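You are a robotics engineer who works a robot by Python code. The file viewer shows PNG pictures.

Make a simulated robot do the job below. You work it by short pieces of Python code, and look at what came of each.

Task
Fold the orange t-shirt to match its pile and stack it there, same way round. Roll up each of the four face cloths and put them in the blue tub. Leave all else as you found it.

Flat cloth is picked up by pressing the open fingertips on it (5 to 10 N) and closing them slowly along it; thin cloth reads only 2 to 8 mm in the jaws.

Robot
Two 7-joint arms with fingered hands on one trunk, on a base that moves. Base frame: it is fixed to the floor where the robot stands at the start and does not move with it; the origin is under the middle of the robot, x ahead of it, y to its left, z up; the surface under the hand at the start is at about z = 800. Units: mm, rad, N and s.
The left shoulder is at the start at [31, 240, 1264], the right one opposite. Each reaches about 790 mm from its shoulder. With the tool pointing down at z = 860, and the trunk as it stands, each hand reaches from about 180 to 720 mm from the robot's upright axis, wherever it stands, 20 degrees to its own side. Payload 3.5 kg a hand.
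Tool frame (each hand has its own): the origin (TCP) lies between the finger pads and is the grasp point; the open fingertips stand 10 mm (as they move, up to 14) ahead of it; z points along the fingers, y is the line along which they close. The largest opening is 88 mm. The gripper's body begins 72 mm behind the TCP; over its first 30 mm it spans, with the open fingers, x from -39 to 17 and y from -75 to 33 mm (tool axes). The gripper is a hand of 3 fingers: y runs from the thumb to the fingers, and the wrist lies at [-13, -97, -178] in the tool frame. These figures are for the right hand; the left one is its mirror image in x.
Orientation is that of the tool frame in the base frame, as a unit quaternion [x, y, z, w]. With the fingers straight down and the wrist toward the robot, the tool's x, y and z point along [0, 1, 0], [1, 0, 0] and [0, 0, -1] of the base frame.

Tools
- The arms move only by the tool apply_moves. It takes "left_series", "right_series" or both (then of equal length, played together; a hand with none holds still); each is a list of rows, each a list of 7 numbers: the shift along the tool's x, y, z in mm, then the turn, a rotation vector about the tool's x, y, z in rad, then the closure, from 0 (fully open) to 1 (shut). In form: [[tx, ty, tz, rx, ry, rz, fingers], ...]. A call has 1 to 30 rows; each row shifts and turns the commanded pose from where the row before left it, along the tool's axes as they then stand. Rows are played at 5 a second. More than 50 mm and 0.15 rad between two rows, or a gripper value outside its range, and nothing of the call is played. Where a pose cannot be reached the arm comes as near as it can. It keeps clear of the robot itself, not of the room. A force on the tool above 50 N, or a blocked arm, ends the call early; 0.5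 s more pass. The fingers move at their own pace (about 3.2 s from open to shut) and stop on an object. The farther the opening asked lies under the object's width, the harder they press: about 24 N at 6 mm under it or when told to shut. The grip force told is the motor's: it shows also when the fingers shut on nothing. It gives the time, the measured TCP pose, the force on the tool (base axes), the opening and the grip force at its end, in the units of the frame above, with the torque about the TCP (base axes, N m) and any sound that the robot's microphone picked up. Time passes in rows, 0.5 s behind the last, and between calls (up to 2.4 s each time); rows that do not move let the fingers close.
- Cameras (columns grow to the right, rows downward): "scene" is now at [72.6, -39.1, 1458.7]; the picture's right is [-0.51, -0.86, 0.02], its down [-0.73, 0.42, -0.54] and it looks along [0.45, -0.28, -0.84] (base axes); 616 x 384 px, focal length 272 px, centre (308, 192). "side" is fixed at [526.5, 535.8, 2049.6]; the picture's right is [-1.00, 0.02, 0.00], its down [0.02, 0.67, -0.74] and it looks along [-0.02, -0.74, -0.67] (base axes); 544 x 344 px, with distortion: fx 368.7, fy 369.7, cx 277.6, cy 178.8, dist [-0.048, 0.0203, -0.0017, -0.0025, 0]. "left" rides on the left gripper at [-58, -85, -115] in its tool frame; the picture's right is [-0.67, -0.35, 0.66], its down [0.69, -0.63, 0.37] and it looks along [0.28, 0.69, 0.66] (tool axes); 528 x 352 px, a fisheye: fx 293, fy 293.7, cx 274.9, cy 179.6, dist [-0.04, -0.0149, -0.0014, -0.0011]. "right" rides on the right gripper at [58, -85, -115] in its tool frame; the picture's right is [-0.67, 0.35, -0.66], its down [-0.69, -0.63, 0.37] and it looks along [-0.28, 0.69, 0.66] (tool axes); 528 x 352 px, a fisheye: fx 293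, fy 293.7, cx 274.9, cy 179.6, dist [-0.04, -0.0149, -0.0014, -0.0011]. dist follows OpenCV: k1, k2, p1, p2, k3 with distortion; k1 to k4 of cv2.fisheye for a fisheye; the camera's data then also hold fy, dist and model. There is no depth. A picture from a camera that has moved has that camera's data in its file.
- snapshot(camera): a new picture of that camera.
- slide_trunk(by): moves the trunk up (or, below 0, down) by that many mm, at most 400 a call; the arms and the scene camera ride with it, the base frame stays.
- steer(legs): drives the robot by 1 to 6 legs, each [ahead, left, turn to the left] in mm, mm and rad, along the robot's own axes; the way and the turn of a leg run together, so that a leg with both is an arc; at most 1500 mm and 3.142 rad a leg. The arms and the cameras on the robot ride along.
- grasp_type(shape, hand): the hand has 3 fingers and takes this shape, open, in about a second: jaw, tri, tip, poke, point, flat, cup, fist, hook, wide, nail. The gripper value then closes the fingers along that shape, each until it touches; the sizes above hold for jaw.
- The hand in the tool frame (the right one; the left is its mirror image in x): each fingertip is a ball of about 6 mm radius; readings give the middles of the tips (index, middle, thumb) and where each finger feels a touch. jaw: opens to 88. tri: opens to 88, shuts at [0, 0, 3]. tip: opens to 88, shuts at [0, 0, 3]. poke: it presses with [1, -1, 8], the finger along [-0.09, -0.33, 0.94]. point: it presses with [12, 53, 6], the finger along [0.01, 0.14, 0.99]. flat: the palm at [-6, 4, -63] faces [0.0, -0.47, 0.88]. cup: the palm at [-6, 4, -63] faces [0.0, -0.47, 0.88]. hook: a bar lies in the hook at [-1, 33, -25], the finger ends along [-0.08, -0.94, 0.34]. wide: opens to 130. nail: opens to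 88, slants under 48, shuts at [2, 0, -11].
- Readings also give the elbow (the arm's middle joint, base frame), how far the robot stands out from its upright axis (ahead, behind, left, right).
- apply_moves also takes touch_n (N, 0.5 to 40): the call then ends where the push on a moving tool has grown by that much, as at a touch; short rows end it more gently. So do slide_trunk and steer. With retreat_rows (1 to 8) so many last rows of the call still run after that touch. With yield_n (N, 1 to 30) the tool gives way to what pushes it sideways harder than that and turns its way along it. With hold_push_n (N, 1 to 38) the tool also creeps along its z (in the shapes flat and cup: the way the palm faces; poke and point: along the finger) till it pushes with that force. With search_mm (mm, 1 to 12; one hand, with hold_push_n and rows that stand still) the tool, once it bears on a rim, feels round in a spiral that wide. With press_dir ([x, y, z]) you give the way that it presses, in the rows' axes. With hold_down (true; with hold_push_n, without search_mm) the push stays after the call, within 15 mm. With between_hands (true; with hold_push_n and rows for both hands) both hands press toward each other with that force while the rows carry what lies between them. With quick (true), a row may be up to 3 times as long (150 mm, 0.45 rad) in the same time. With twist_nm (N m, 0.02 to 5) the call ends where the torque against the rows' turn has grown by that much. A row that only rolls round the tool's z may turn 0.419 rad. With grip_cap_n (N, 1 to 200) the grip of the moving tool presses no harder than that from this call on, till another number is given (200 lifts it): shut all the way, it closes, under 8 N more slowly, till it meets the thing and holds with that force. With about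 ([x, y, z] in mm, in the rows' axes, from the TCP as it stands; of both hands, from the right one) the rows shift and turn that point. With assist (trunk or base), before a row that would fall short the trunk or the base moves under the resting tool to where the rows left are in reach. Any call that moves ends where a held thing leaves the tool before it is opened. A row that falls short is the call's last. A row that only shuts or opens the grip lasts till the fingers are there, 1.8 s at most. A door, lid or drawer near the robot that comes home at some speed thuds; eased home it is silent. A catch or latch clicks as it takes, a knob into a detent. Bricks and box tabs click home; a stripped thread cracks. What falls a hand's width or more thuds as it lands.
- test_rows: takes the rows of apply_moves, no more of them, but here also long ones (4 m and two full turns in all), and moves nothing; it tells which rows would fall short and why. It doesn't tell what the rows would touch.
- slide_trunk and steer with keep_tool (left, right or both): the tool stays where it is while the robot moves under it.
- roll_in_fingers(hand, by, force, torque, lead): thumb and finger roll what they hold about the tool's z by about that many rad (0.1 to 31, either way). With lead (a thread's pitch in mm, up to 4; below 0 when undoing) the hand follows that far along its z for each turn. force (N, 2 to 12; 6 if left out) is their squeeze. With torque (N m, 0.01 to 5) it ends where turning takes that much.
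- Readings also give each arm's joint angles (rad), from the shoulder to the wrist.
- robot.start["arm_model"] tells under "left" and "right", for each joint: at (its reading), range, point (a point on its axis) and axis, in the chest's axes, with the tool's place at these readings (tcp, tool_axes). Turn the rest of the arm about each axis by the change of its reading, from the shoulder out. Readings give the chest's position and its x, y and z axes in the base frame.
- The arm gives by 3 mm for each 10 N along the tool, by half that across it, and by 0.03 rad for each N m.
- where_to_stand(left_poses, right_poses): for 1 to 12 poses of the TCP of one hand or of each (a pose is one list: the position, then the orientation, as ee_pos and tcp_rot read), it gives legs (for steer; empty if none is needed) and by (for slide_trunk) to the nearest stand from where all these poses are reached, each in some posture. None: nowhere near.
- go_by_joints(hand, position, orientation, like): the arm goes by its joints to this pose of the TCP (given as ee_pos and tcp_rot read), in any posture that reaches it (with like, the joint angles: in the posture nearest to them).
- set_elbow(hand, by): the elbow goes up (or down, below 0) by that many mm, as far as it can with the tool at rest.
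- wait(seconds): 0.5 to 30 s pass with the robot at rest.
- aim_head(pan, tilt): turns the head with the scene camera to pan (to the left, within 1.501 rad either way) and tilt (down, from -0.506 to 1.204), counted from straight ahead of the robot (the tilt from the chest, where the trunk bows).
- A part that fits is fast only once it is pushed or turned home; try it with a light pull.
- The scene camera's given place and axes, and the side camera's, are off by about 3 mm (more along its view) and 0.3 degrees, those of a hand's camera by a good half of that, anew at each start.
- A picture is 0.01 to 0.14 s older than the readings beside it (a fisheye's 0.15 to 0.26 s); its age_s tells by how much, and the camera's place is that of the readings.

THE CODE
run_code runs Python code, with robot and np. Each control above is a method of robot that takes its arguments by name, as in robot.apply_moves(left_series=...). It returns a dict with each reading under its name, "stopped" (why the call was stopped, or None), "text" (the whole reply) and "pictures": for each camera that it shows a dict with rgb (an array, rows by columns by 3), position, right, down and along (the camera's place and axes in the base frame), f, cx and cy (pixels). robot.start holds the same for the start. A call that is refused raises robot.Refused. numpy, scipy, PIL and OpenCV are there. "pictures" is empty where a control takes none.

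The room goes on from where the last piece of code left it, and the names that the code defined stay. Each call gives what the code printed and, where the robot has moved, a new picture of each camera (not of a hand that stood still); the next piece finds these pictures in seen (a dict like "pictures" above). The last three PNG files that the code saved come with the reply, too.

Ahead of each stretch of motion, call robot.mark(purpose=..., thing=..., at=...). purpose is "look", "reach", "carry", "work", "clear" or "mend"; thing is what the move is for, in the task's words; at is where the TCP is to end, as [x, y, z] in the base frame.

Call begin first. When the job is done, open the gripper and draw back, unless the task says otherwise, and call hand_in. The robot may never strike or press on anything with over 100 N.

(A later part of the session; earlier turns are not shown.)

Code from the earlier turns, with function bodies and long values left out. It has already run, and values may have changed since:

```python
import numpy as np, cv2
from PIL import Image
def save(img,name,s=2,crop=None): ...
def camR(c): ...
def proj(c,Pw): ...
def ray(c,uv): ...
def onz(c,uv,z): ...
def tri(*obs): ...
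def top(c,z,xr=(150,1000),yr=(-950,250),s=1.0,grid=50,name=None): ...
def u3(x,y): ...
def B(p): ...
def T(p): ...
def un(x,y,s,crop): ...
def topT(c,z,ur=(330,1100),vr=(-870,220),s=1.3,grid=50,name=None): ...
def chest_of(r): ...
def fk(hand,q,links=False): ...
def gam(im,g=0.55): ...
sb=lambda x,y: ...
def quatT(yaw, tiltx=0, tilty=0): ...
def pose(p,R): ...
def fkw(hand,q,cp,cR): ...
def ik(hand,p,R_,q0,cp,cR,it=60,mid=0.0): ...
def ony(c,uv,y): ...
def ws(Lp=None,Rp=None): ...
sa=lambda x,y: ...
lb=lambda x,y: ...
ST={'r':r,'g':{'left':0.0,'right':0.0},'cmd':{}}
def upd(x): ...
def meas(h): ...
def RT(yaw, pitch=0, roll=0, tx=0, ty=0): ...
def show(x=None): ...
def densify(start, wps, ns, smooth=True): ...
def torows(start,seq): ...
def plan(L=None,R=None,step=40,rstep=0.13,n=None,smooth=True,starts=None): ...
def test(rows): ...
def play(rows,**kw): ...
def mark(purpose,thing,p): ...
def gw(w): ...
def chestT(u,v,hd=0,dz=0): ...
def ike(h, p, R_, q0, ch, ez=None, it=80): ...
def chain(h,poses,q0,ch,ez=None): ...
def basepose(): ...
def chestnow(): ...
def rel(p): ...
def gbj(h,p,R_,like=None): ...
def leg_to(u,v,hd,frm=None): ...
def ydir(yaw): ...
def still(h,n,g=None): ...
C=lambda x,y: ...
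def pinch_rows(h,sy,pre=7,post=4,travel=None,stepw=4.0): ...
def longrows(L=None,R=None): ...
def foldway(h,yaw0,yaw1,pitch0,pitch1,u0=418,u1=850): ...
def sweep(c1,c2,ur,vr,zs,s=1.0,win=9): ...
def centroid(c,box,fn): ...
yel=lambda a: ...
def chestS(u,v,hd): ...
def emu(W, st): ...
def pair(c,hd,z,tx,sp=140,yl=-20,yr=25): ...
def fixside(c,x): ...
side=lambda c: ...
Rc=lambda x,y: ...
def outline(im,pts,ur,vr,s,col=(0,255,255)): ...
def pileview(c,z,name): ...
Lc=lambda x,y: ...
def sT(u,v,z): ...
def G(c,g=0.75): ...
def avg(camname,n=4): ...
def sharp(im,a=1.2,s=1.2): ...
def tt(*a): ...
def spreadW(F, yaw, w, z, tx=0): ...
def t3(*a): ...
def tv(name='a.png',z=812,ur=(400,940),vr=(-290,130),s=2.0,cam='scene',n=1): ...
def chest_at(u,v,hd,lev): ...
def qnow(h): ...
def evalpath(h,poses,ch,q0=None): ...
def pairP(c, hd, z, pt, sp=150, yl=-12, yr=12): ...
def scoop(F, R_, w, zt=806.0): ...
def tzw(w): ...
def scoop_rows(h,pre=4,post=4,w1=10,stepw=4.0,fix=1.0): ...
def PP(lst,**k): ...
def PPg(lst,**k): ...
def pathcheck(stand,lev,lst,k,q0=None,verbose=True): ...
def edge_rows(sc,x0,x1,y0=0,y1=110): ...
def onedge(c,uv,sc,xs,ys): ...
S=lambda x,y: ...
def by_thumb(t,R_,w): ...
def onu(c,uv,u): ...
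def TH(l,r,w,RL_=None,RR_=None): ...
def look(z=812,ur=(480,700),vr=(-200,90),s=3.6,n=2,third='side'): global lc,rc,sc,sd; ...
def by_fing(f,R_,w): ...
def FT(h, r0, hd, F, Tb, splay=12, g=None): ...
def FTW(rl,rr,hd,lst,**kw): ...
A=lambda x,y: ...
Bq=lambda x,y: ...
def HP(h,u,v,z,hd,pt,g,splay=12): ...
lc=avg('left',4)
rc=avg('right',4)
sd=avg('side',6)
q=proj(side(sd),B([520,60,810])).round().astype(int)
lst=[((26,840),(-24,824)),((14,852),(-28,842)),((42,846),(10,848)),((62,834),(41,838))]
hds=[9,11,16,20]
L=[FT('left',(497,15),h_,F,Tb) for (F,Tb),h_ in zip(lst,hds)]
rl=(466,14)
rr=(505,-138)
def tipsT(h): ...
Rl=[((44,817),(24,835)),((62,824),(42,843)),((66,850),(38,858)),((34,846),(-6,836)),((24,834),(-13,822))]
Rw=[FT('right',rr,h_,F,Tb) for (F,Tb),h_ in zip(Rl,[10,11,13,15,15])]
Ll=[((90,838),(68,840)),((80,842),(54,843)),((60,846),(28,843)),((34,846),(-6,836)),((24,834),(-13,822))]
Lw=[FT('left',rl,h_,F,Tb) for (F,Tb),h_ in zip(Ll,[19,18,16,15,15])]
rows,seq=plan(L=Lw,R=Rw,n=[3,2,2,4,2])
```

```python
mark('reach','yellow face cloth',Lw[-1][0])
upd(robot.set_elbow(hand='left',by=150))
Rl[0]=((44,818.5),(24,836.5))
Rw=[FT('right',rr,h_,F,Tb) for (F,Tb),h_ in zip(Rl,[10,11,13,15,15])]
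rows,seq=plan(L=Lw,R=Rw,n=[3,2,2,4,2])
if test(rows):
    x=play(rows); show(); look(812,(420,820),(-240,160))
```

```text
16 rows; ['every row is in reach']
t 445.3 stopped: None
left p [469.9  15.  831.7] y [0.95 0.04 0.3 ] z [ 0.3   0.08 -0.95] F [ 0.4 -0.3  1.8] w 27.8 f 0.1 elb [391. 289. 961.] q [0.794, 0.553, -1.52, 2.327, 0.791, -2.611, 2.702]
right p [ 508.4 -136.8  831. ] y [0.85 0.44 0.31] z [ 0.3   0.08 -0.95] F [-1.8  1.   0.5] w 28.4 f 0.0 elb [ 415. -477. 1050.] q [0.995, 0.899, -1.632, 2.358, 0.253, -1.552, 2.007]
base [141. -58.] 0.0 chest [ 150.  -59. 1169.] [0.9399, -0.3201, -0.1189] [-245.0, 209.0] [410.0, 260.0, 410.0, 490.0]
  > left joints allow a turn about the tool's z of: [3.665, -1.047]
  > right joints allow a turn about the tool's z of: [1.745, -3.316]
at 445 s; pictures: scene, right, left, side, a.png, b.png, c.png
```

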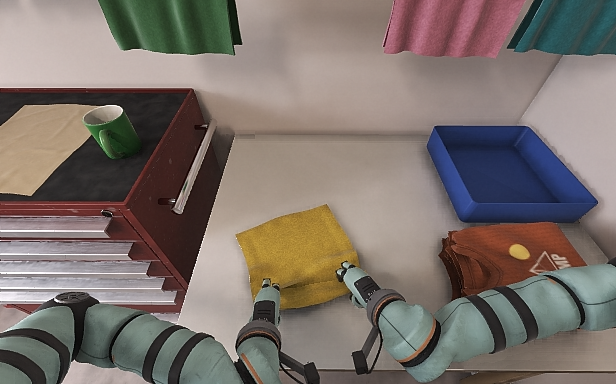

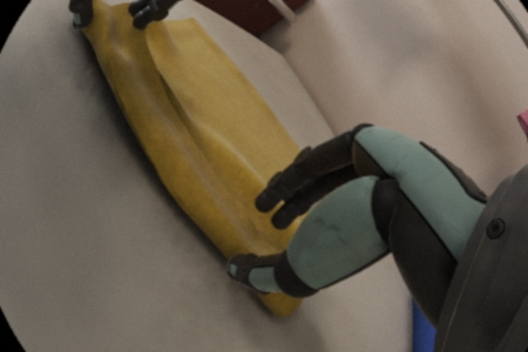

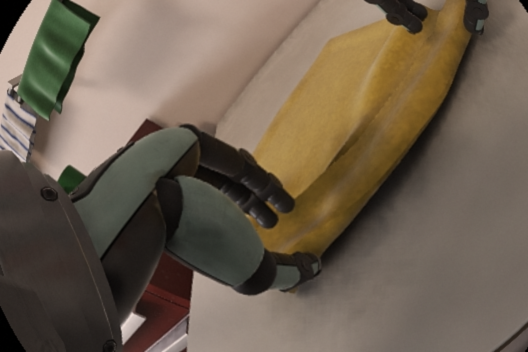

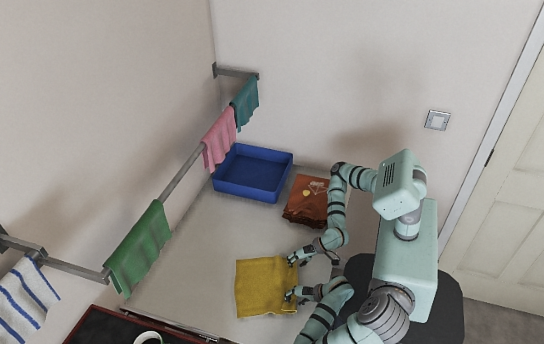

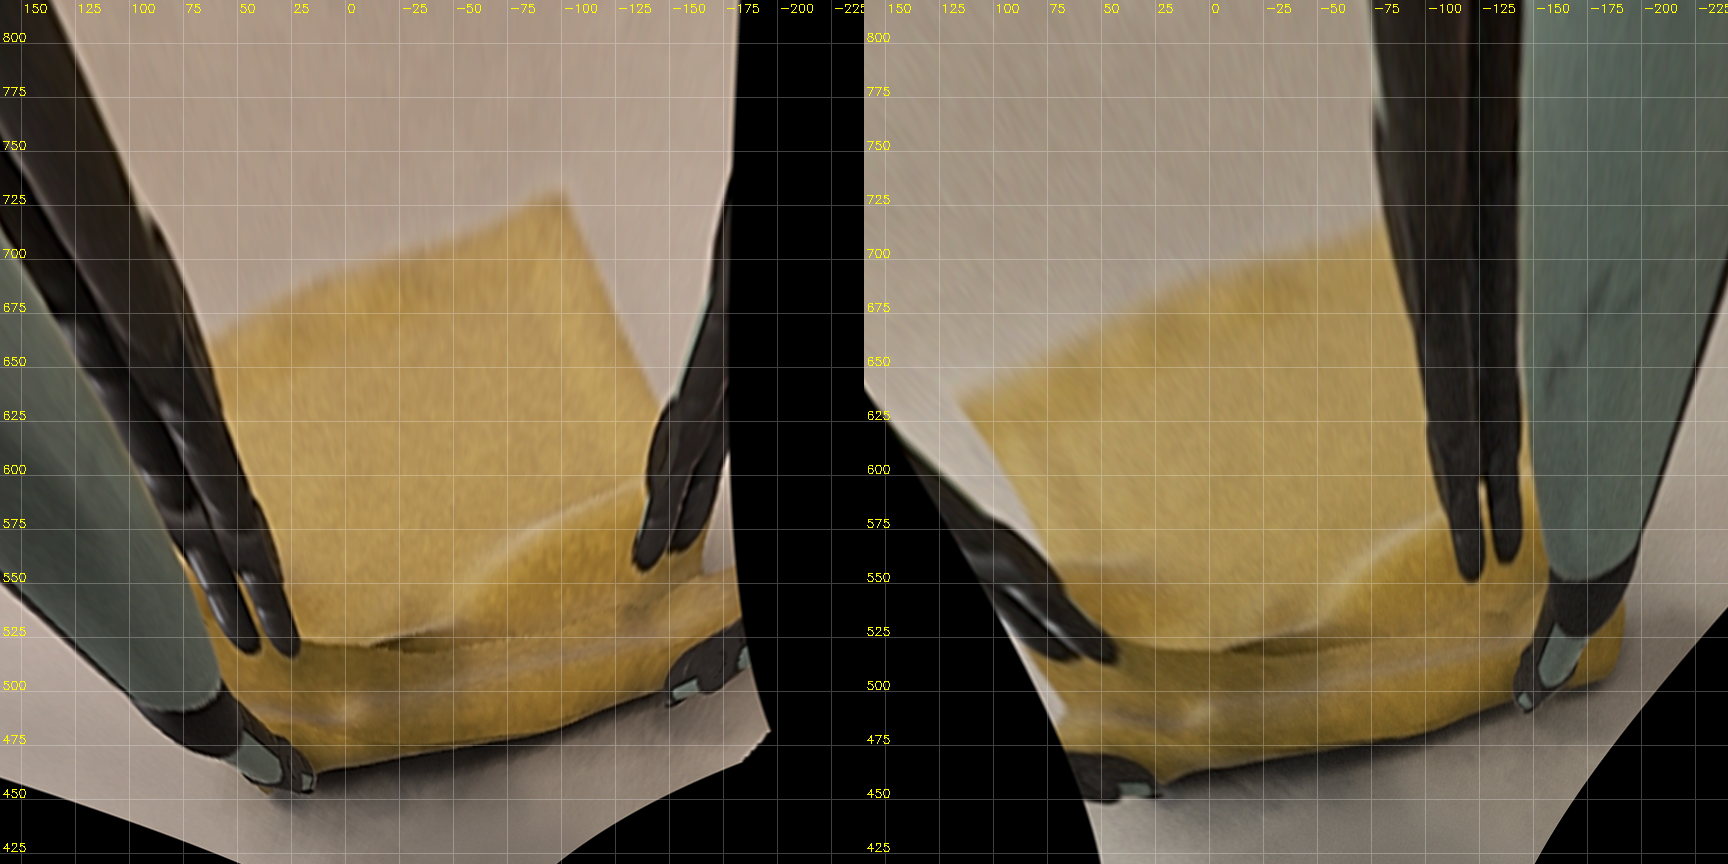

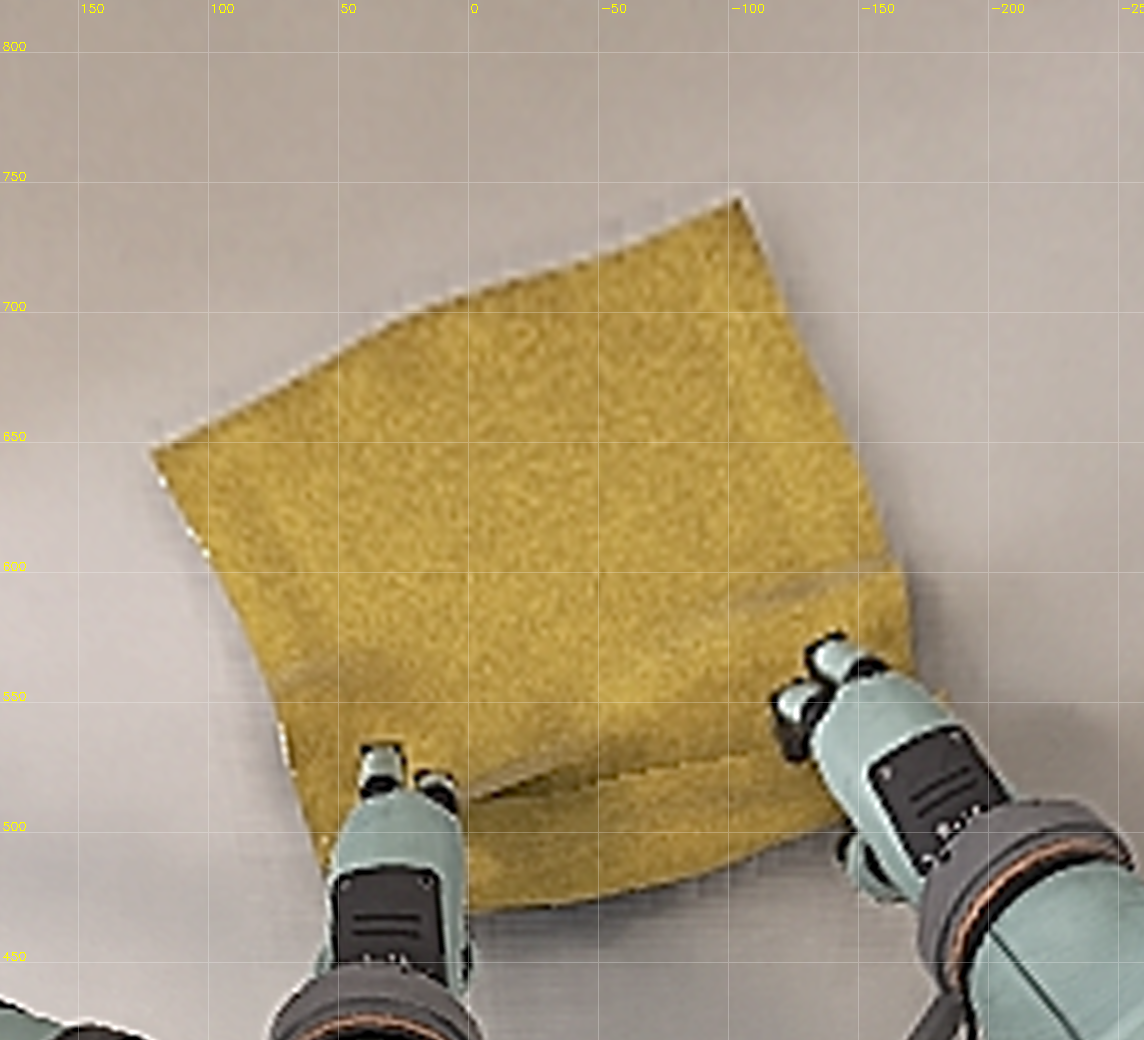

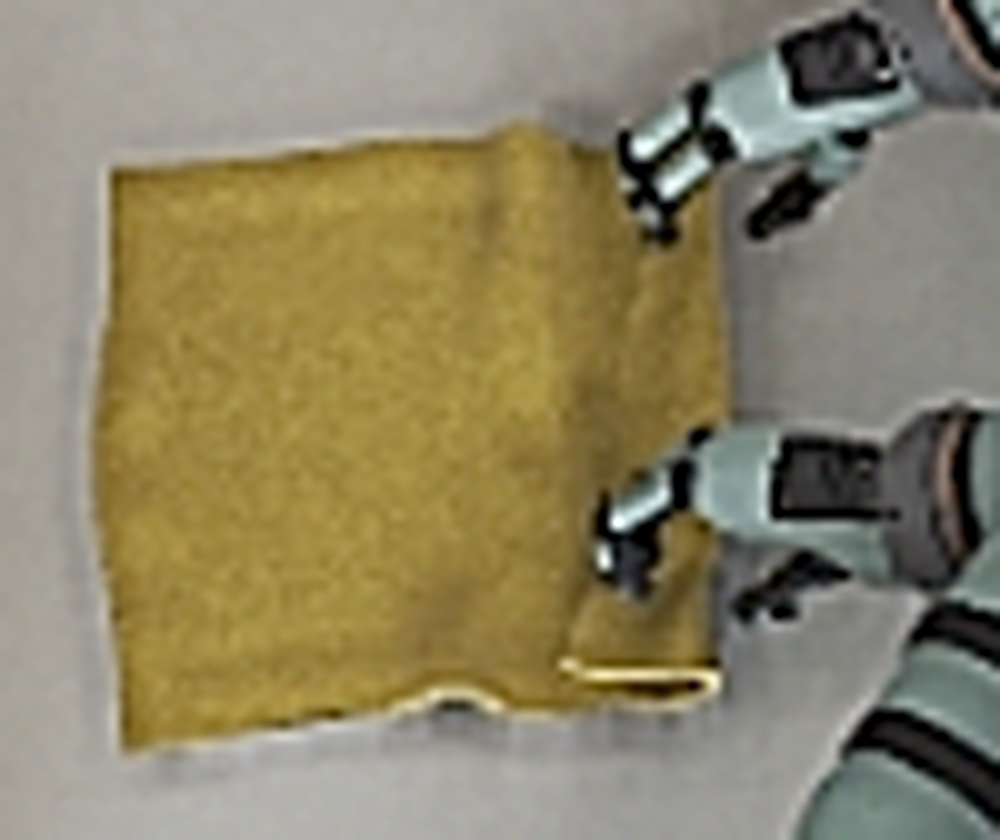

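```python
hd=13; rl=(465,14); rr=(498,-140)
def TC(h,r0,hd,x,z,pt,g,splay=12):
    p=np.array([r0[0],r0[1],0])+ydir(hd)*x
    return HP(h,p[0],p[1],z,hd,pt,g,splay)
def TCW(rl,rr,hd,lst,**kw): return [TC('left',rl,hd,*a,**kw) for a in lst],[TC('right',rr,hd,*a,**kw) for a in lst]
L,R=FTW(rl,rr,hd,[((22,815.5),(-14,807.3)),((22,815),(-8,807)),((22,814.7),(-1.5,807.2)),((20,814.5),(2,808),1.0)])
for a,b in zip(L,R): print(a[0].round(1),round(88*(1-a[2]),1),'|',b[0].round(1),b[1][:,2].round(2))
rows,seq=plan(L=L,R=R,n=[3,2,2,1],smooth=False)
for h in rows: rows[h]+=[[0,0,0,0,0,0,1.0]]*2
L2,R2=TCW(rl,rr,hd,[(5,845,8,1),(22,846,-15,1),(44,837,-38,1),(54,828,-47,1)])
ok=test(rows)
r2,_=plan(L=L+L2,R=R+R2,smooth=False); ok2=test(r2)
if ok and ok2:
    mark('work','yellow face cloth',L2[-1][0]); x=play(rows); show()
    w=[ST['r'][h+'_grip_width'] for h in ('left','right')]
    look(812,(420,820),(-240,160))
```

```text
[468.2  14.7 814.6] 25.7 | [ 501.2 -139.3  814.6] [ 0.22  0.05 -0.98]
[471.   15.4 814.2] 19.7 | [ 504.  -138.6  814.2] [ 0.25  0.06 -0.97]
[474.   16.1 814.1] 13.2 | [ 507.  -137.9  814.1] [ 0.3   0.07 -0.95]
[474.6  16.2 814.4] 0.0 | [ 507.6 -137.8  814.4] [ 0.33  0.08 -0.94]
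10 rows; ['every row is in reach']
16 rows; ['every row is in reach']
t 447.8 stopped: None
left p [474.2  16.4 814.3] y [0.94 0.   0.33] z [ 0.33  0.07 -0.94] F [ 1.7 -1.9  1.3] w 6.1 f 24.2 elb [377. 299. 954.] q [0.744, 0.578, -1.532, 2.279, 0.545, -2.402, 2.524]
right p [ 508.  -137.6  816.1] y [0.85 0.41 0.33] z [ 0.33  0.08 -0.94] F [-1.9  1.6  5.7] w 0.0 f 17.4 elb [ 408. -475. 1036.] q [0.944, 0.871, -1.644, 2.316, 0.18, -1.569, 2.037]
base [141. -58.] 0.0 chest [ 150.  -58. 1169.] [0.9399, -0.3201, -0.1185] [-245.0, 209.0] [400.0, 260.0, 420.0, 490.0]
  > left_mean force: [0.56, -1.97, 1.14]
  > right_mean force: [-2.08, 2.0, 2.86]
  > left joints allow a turn about the tool's z of: [3.491, -1.222]
  > right joints allow a turn about the tool's z of: [1.745, -3.316]
at 449 s; pictures: scene, right, left, side, a.png, b.png, c.png
```

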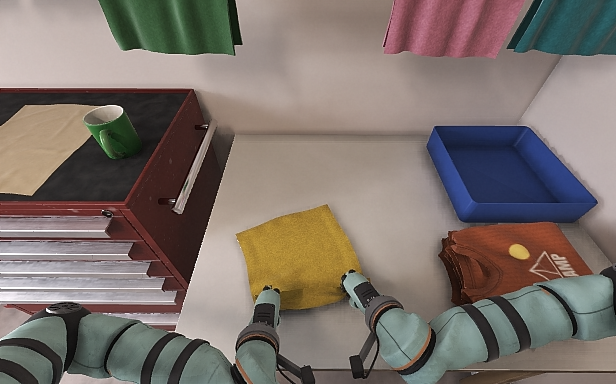

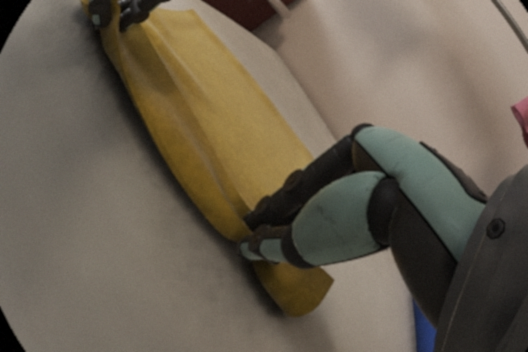

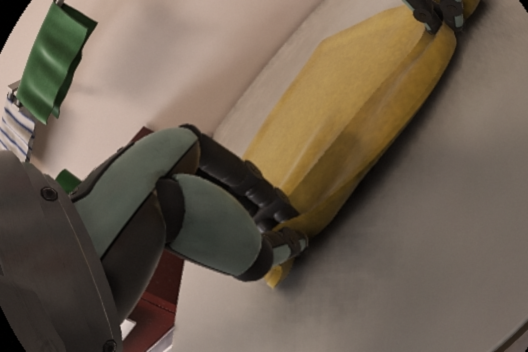

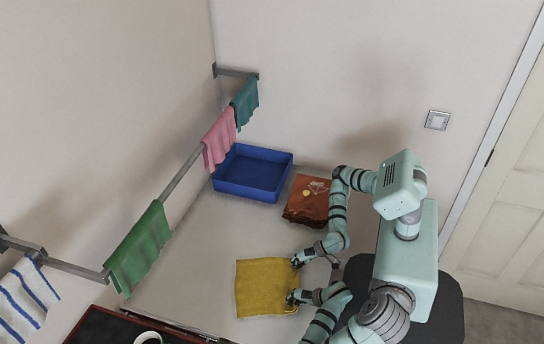

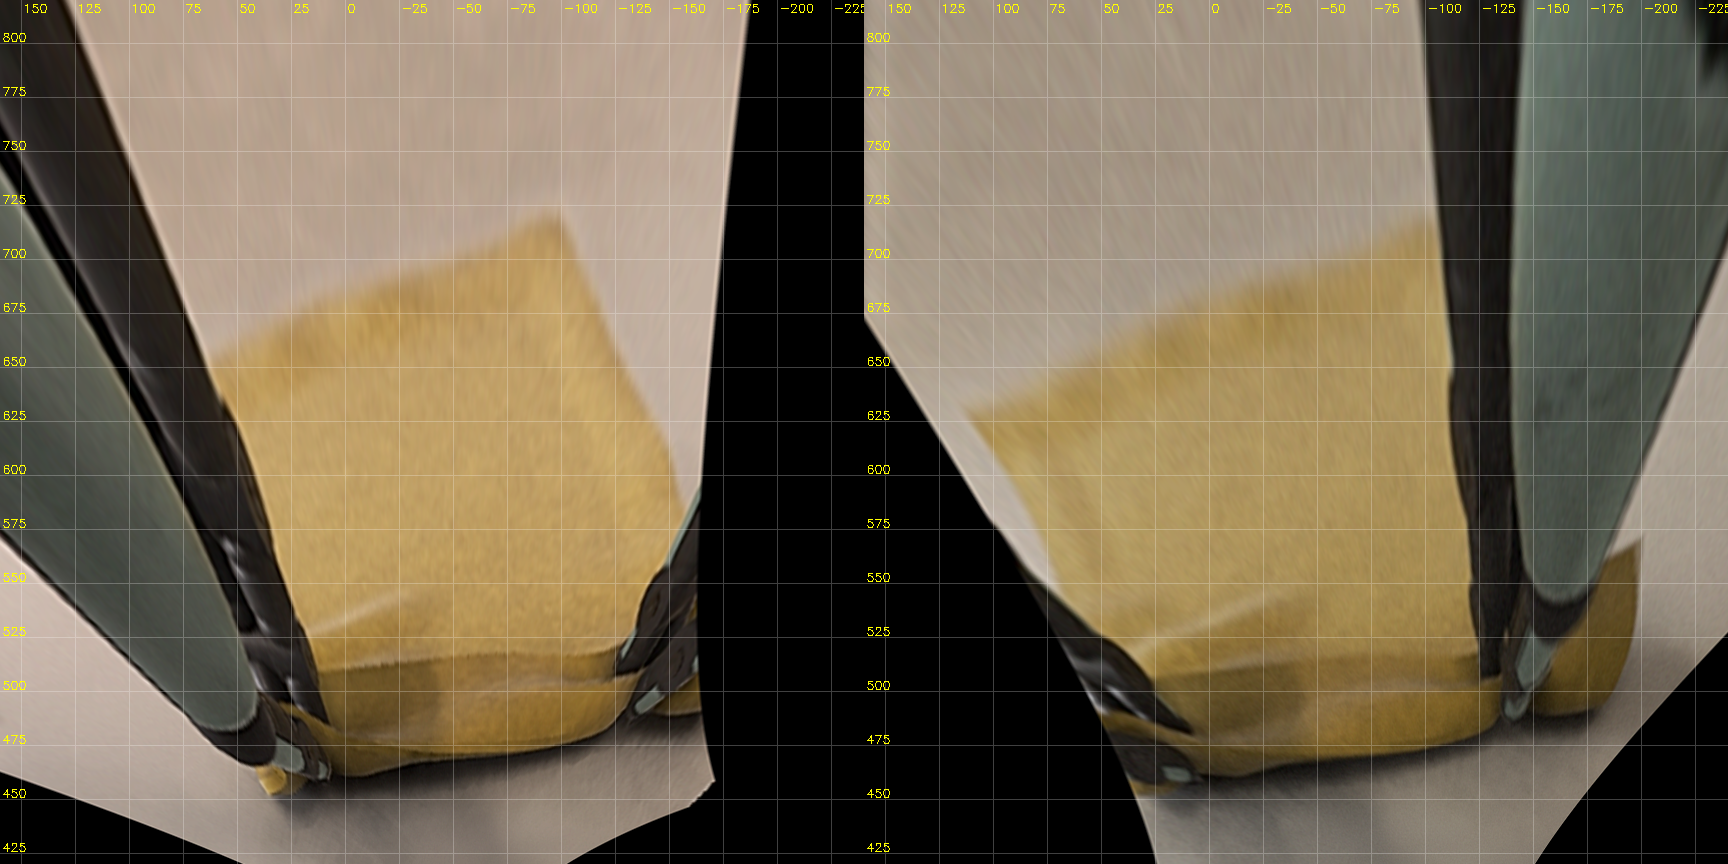

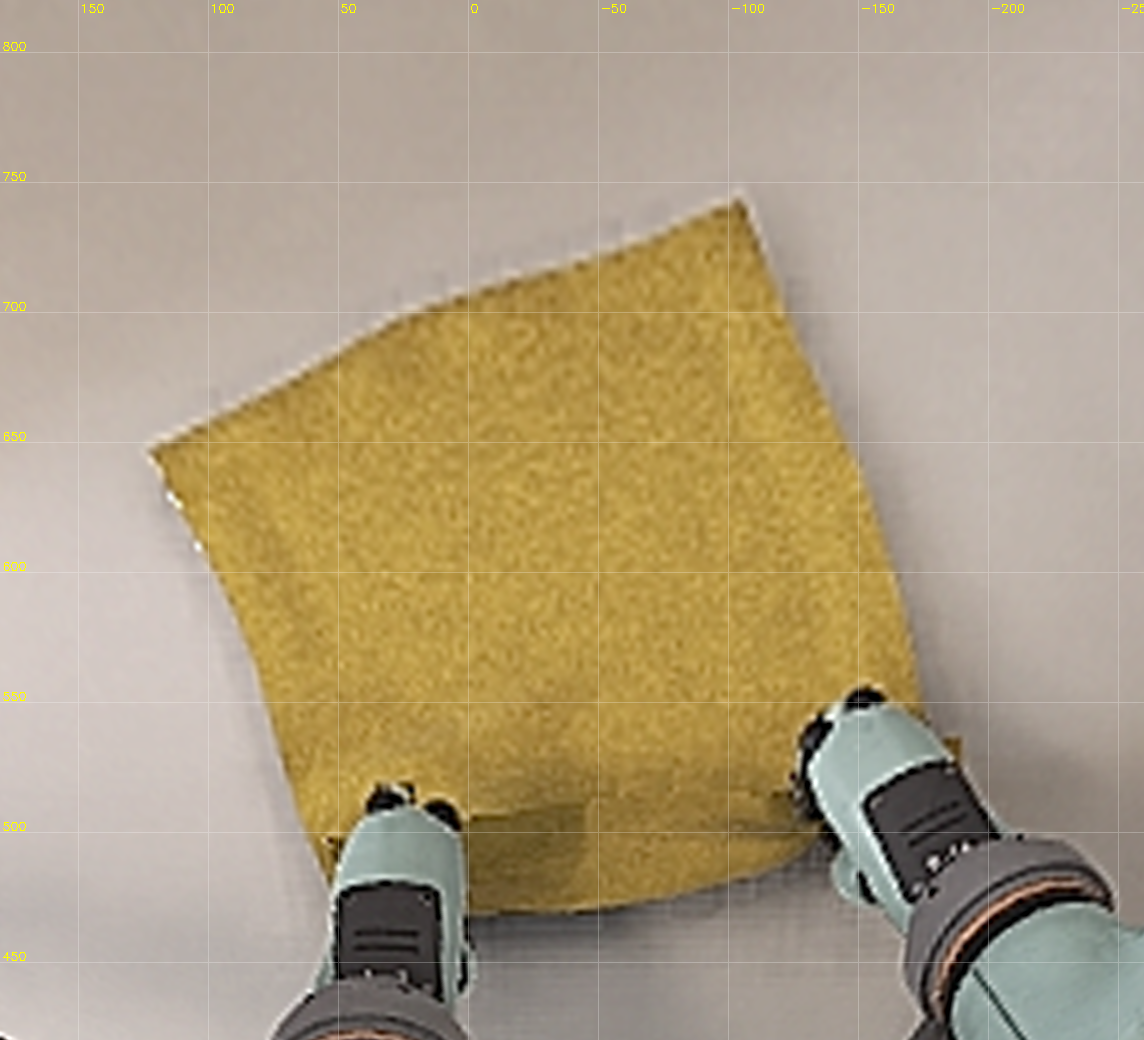

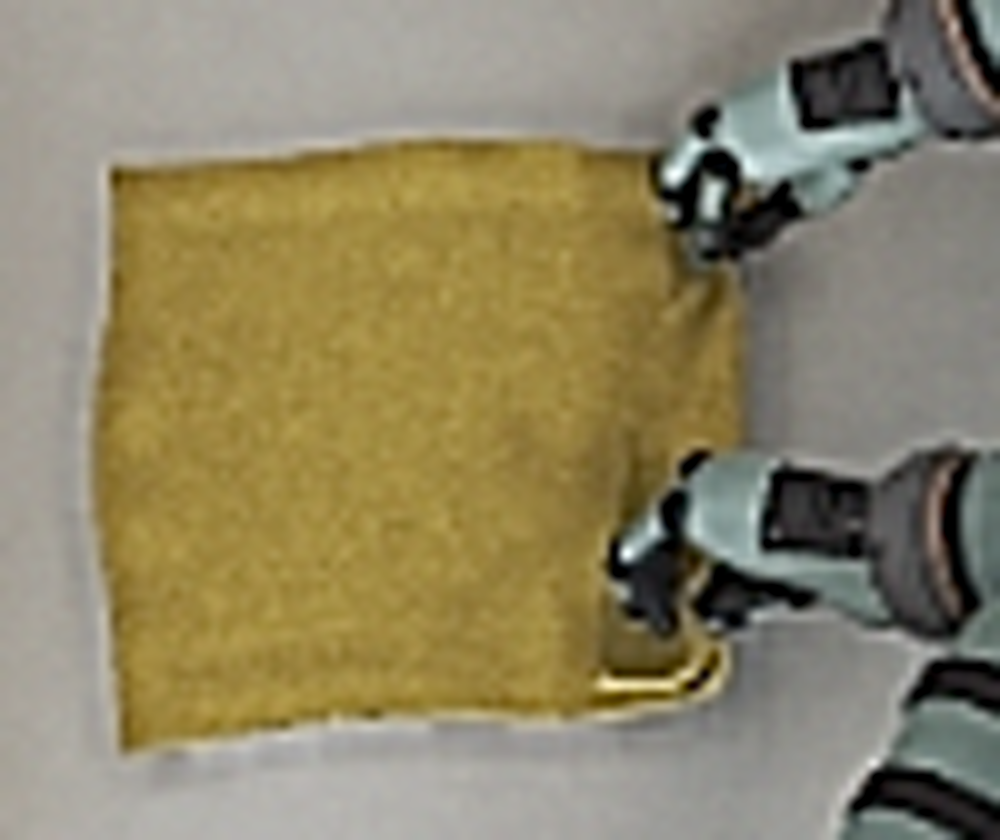

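```python
lc=avg('left',4); rc=avg('right',4)
save(gam(sharp(rc['rgb']),0.8),'a.png',6,(170,160,350,330))
save(gam(sharp(lc['rgb']),0.8),'b.png',8,(380,0,500,100))
x=robot.snapshot(camera='right'); print(x['text'])
```

```text
taken
at 449 s; pictures: a.png, b.png
```

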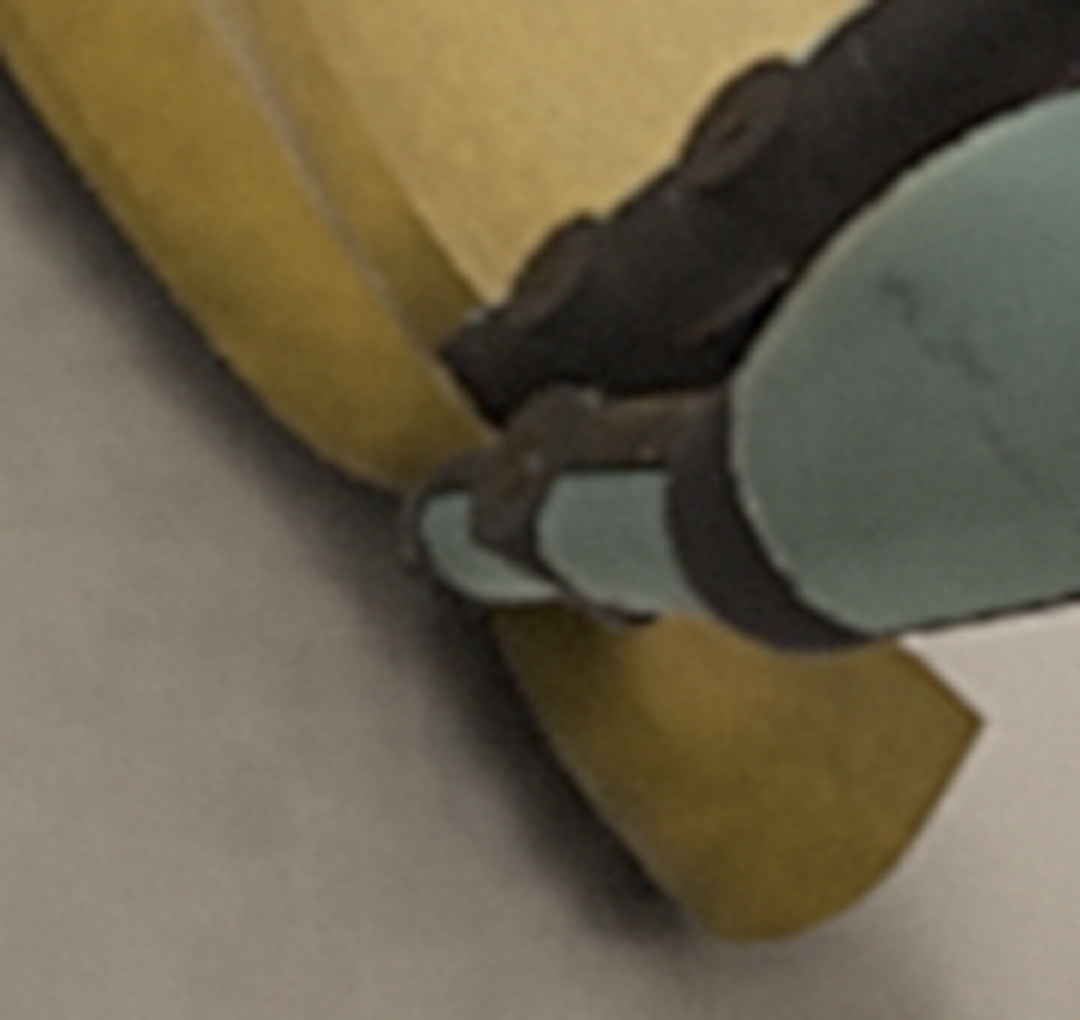

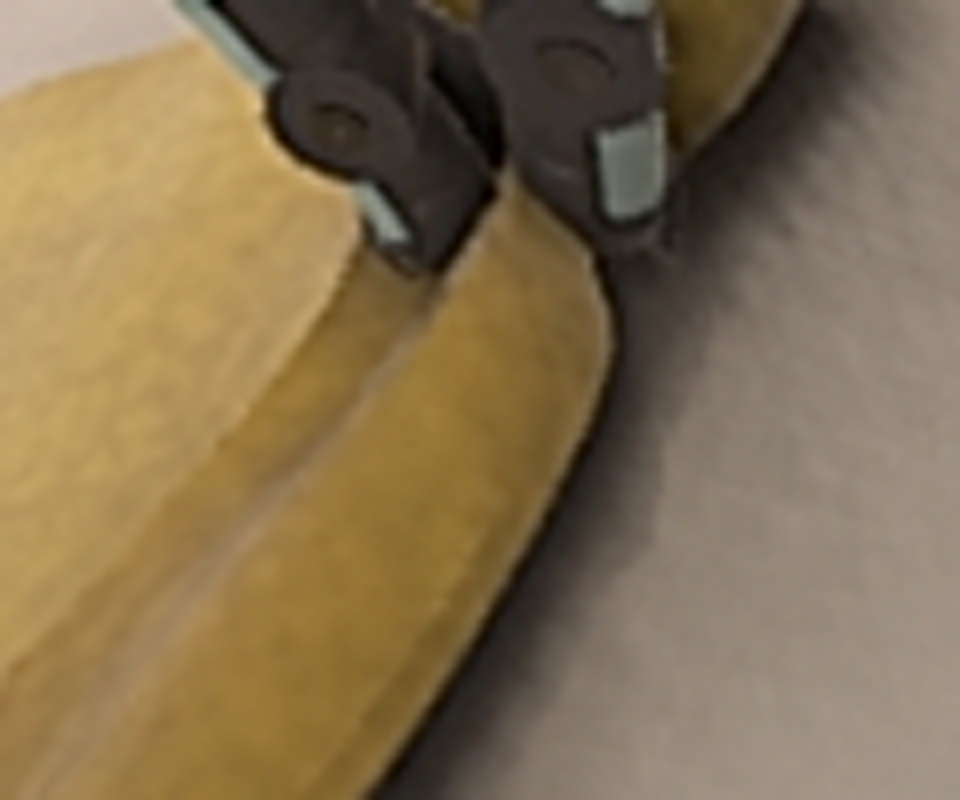

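```python
print(ST['r']['right_fingertips'],ST['r']['left_fingertips'])
rows,seq=plan(L=L2[:1],R=R2[:1],n=[3])
if test(rows):
    x=play(rows); show(); print(ST['r']['right_fingertips']); look(812,(420,820),(-240,160))
    save(gam(sharp(rc['rgb']),0.8),'a.png',6,(170,160,350,330))
```

```text
[[6.4, 5.6, 5.5], [-9.8, 5.1, 5.1], [0.2, -9.9, 4.3]] [[-4.3, 8.1, 3.6], [8.4, 6.3, 1.0], [-1.6, -5.6, 0.7]]
3 rows; ['every row is in reach']
t 449.5 stopped: None
left p [470.1  15.7 844.9] y [0.99 0.02 0.14] z [ 0.14  0.04 -0.99] F [ 0.8 -1.3 -1.2] w 4.1 f 24.3 elb [372. 300. 951.] q [0.702, 0.578, -1.279, 2.389, 0.878, -2.477, 2.435]
right p [ 503.9 -139.2  843.7] y [0.9  0.42 0.14] z [ 0.14  0.03 -0.99] F [-1.   0.7  0. ] w 0.0 f 23.6 elb [ 432. -474. 1077.] q [1.098, 0.918, -1.573, 2.391, 0.588, -1.557, 1.983]
base [141. -58.] 0.0 chest [ 150.  -58. 1169.] [0.9398, -0.3201, -0.1193] [-245.0, 209.0] [400.0, 260.0, 420.0, 490.0]
  > left joints allow a turn about the tool's z of: [3.142, -0.873]
  > right joints allow a turn about the tool's z of: [0.873, -3.142]
[[6.0, 3.7, 4.1], [-8.8, 2.4, 4.8], [-1.0, -8.9, 4.4]]
at 451 s; pictures: scene, right, left, side, b.png, c.png, a.png
```

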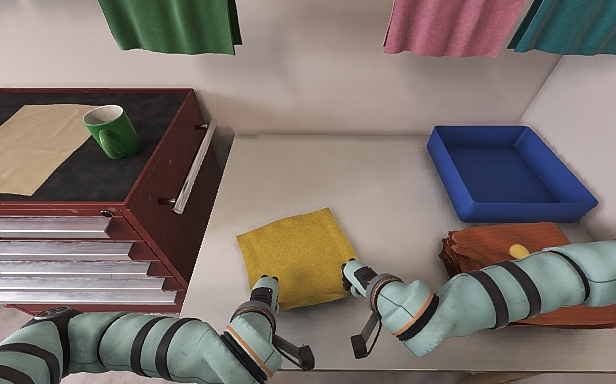

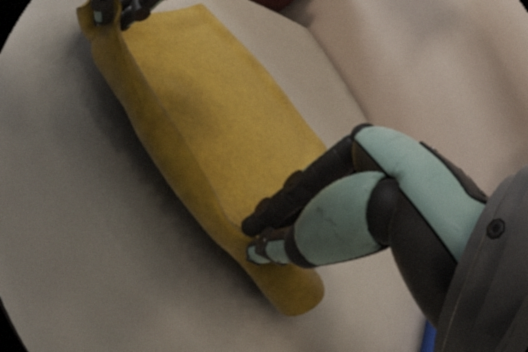

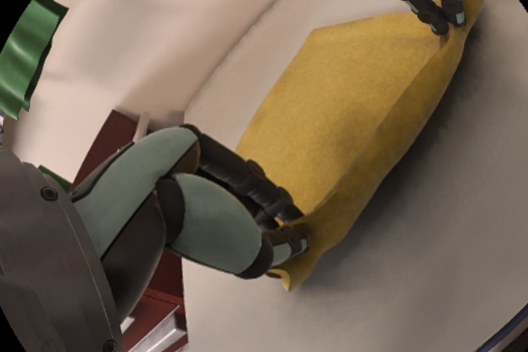

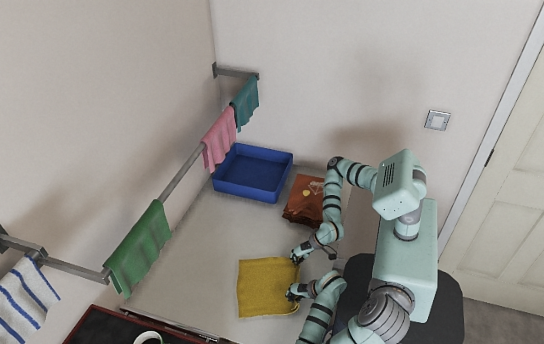

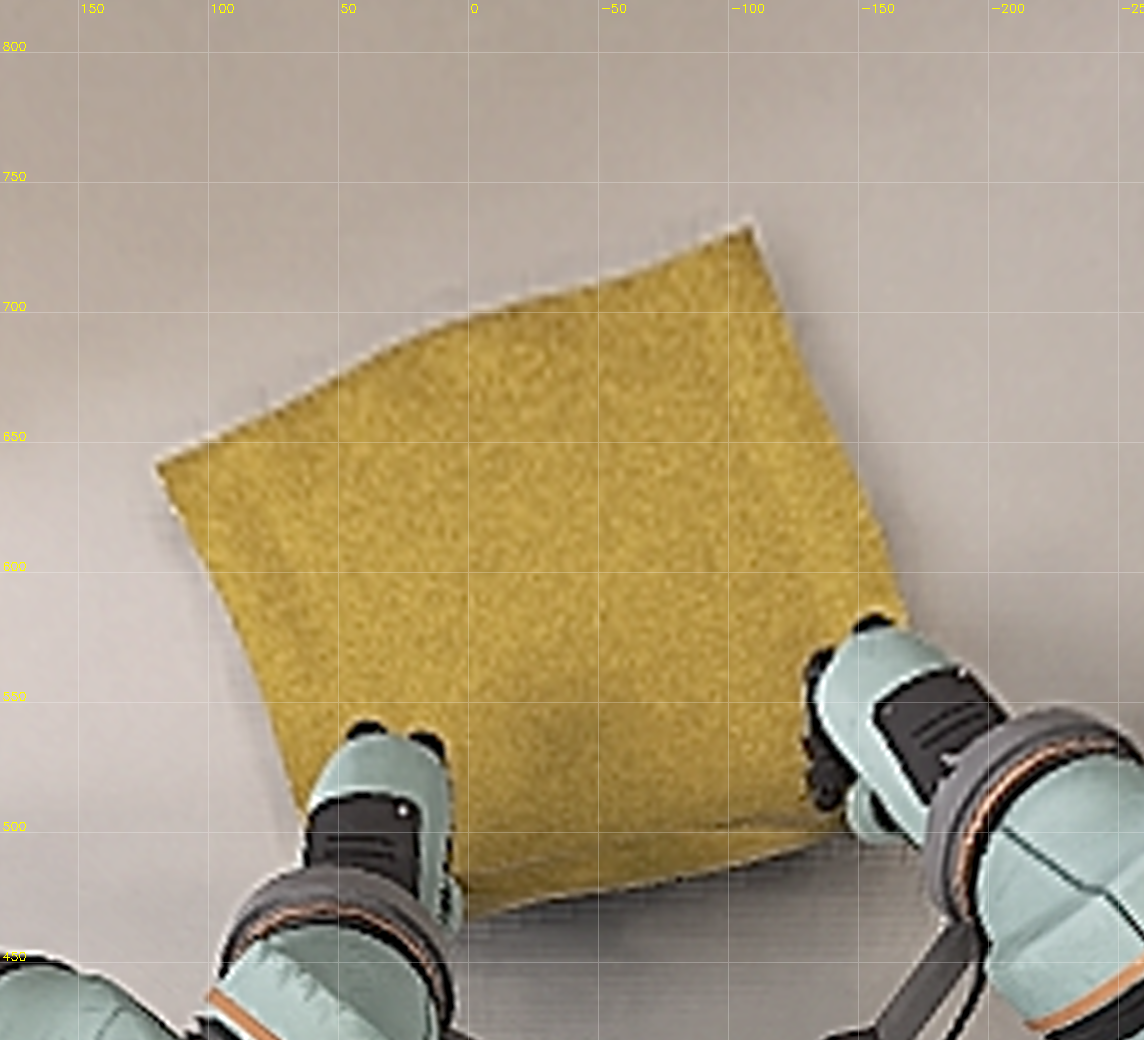

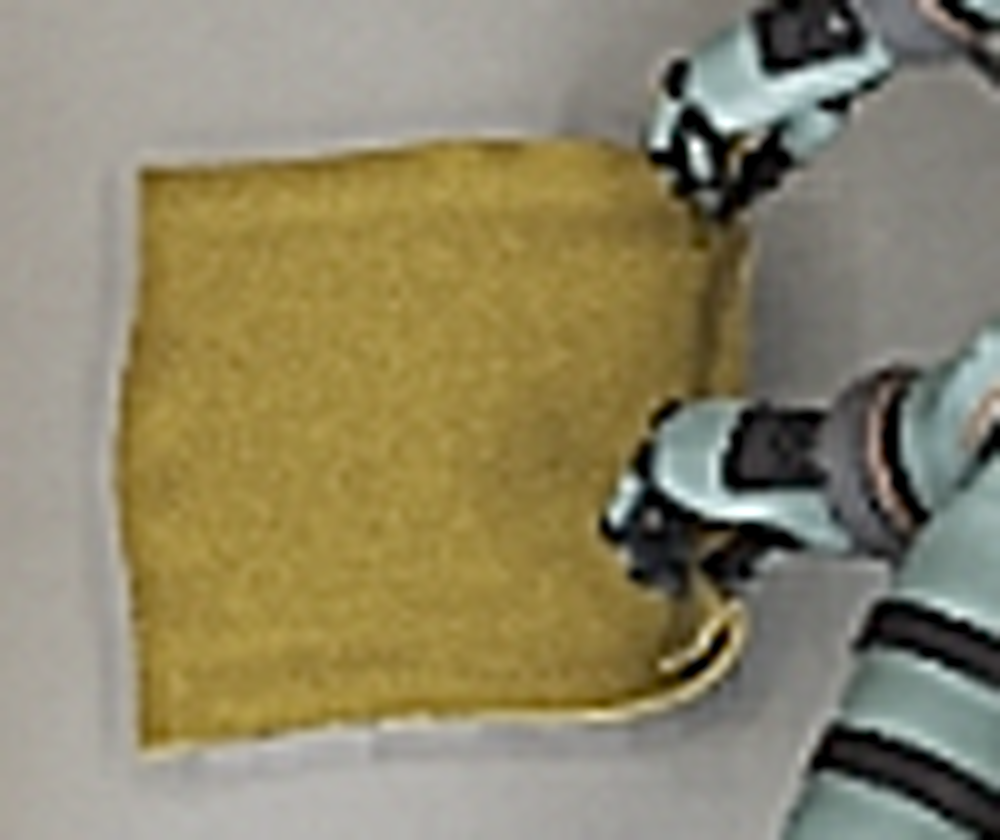

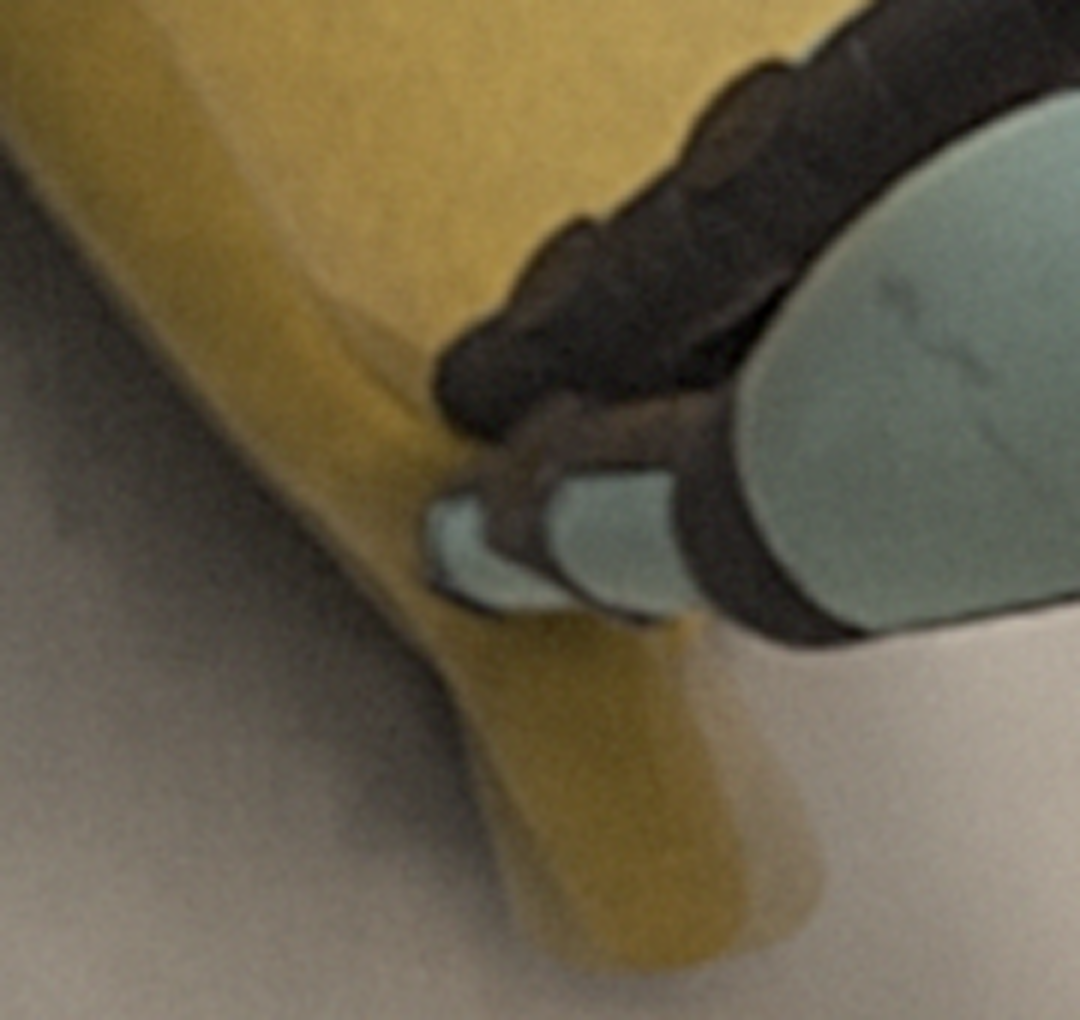

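```python
look(812,(420,820),(-240,160))
a=Image.fromarray(gam(sharp(rc['rgb']),0.8).astype(np.uint8)).crop((40,0,400,352)).resize((900,880),Image.LANCZOS)
b=Image.fromarray(gam(sharp(lc['rgb']),0.8).astype(np.uint8)).crop((168,0,528,352)).resize((900,880),Image.LANCZOS)
Image.fromarray(np.hstack([np.array(b),np.array(a)])).save('a.png')
```

```text
at 451 s; pictures: b.png, c.png, a.png
```

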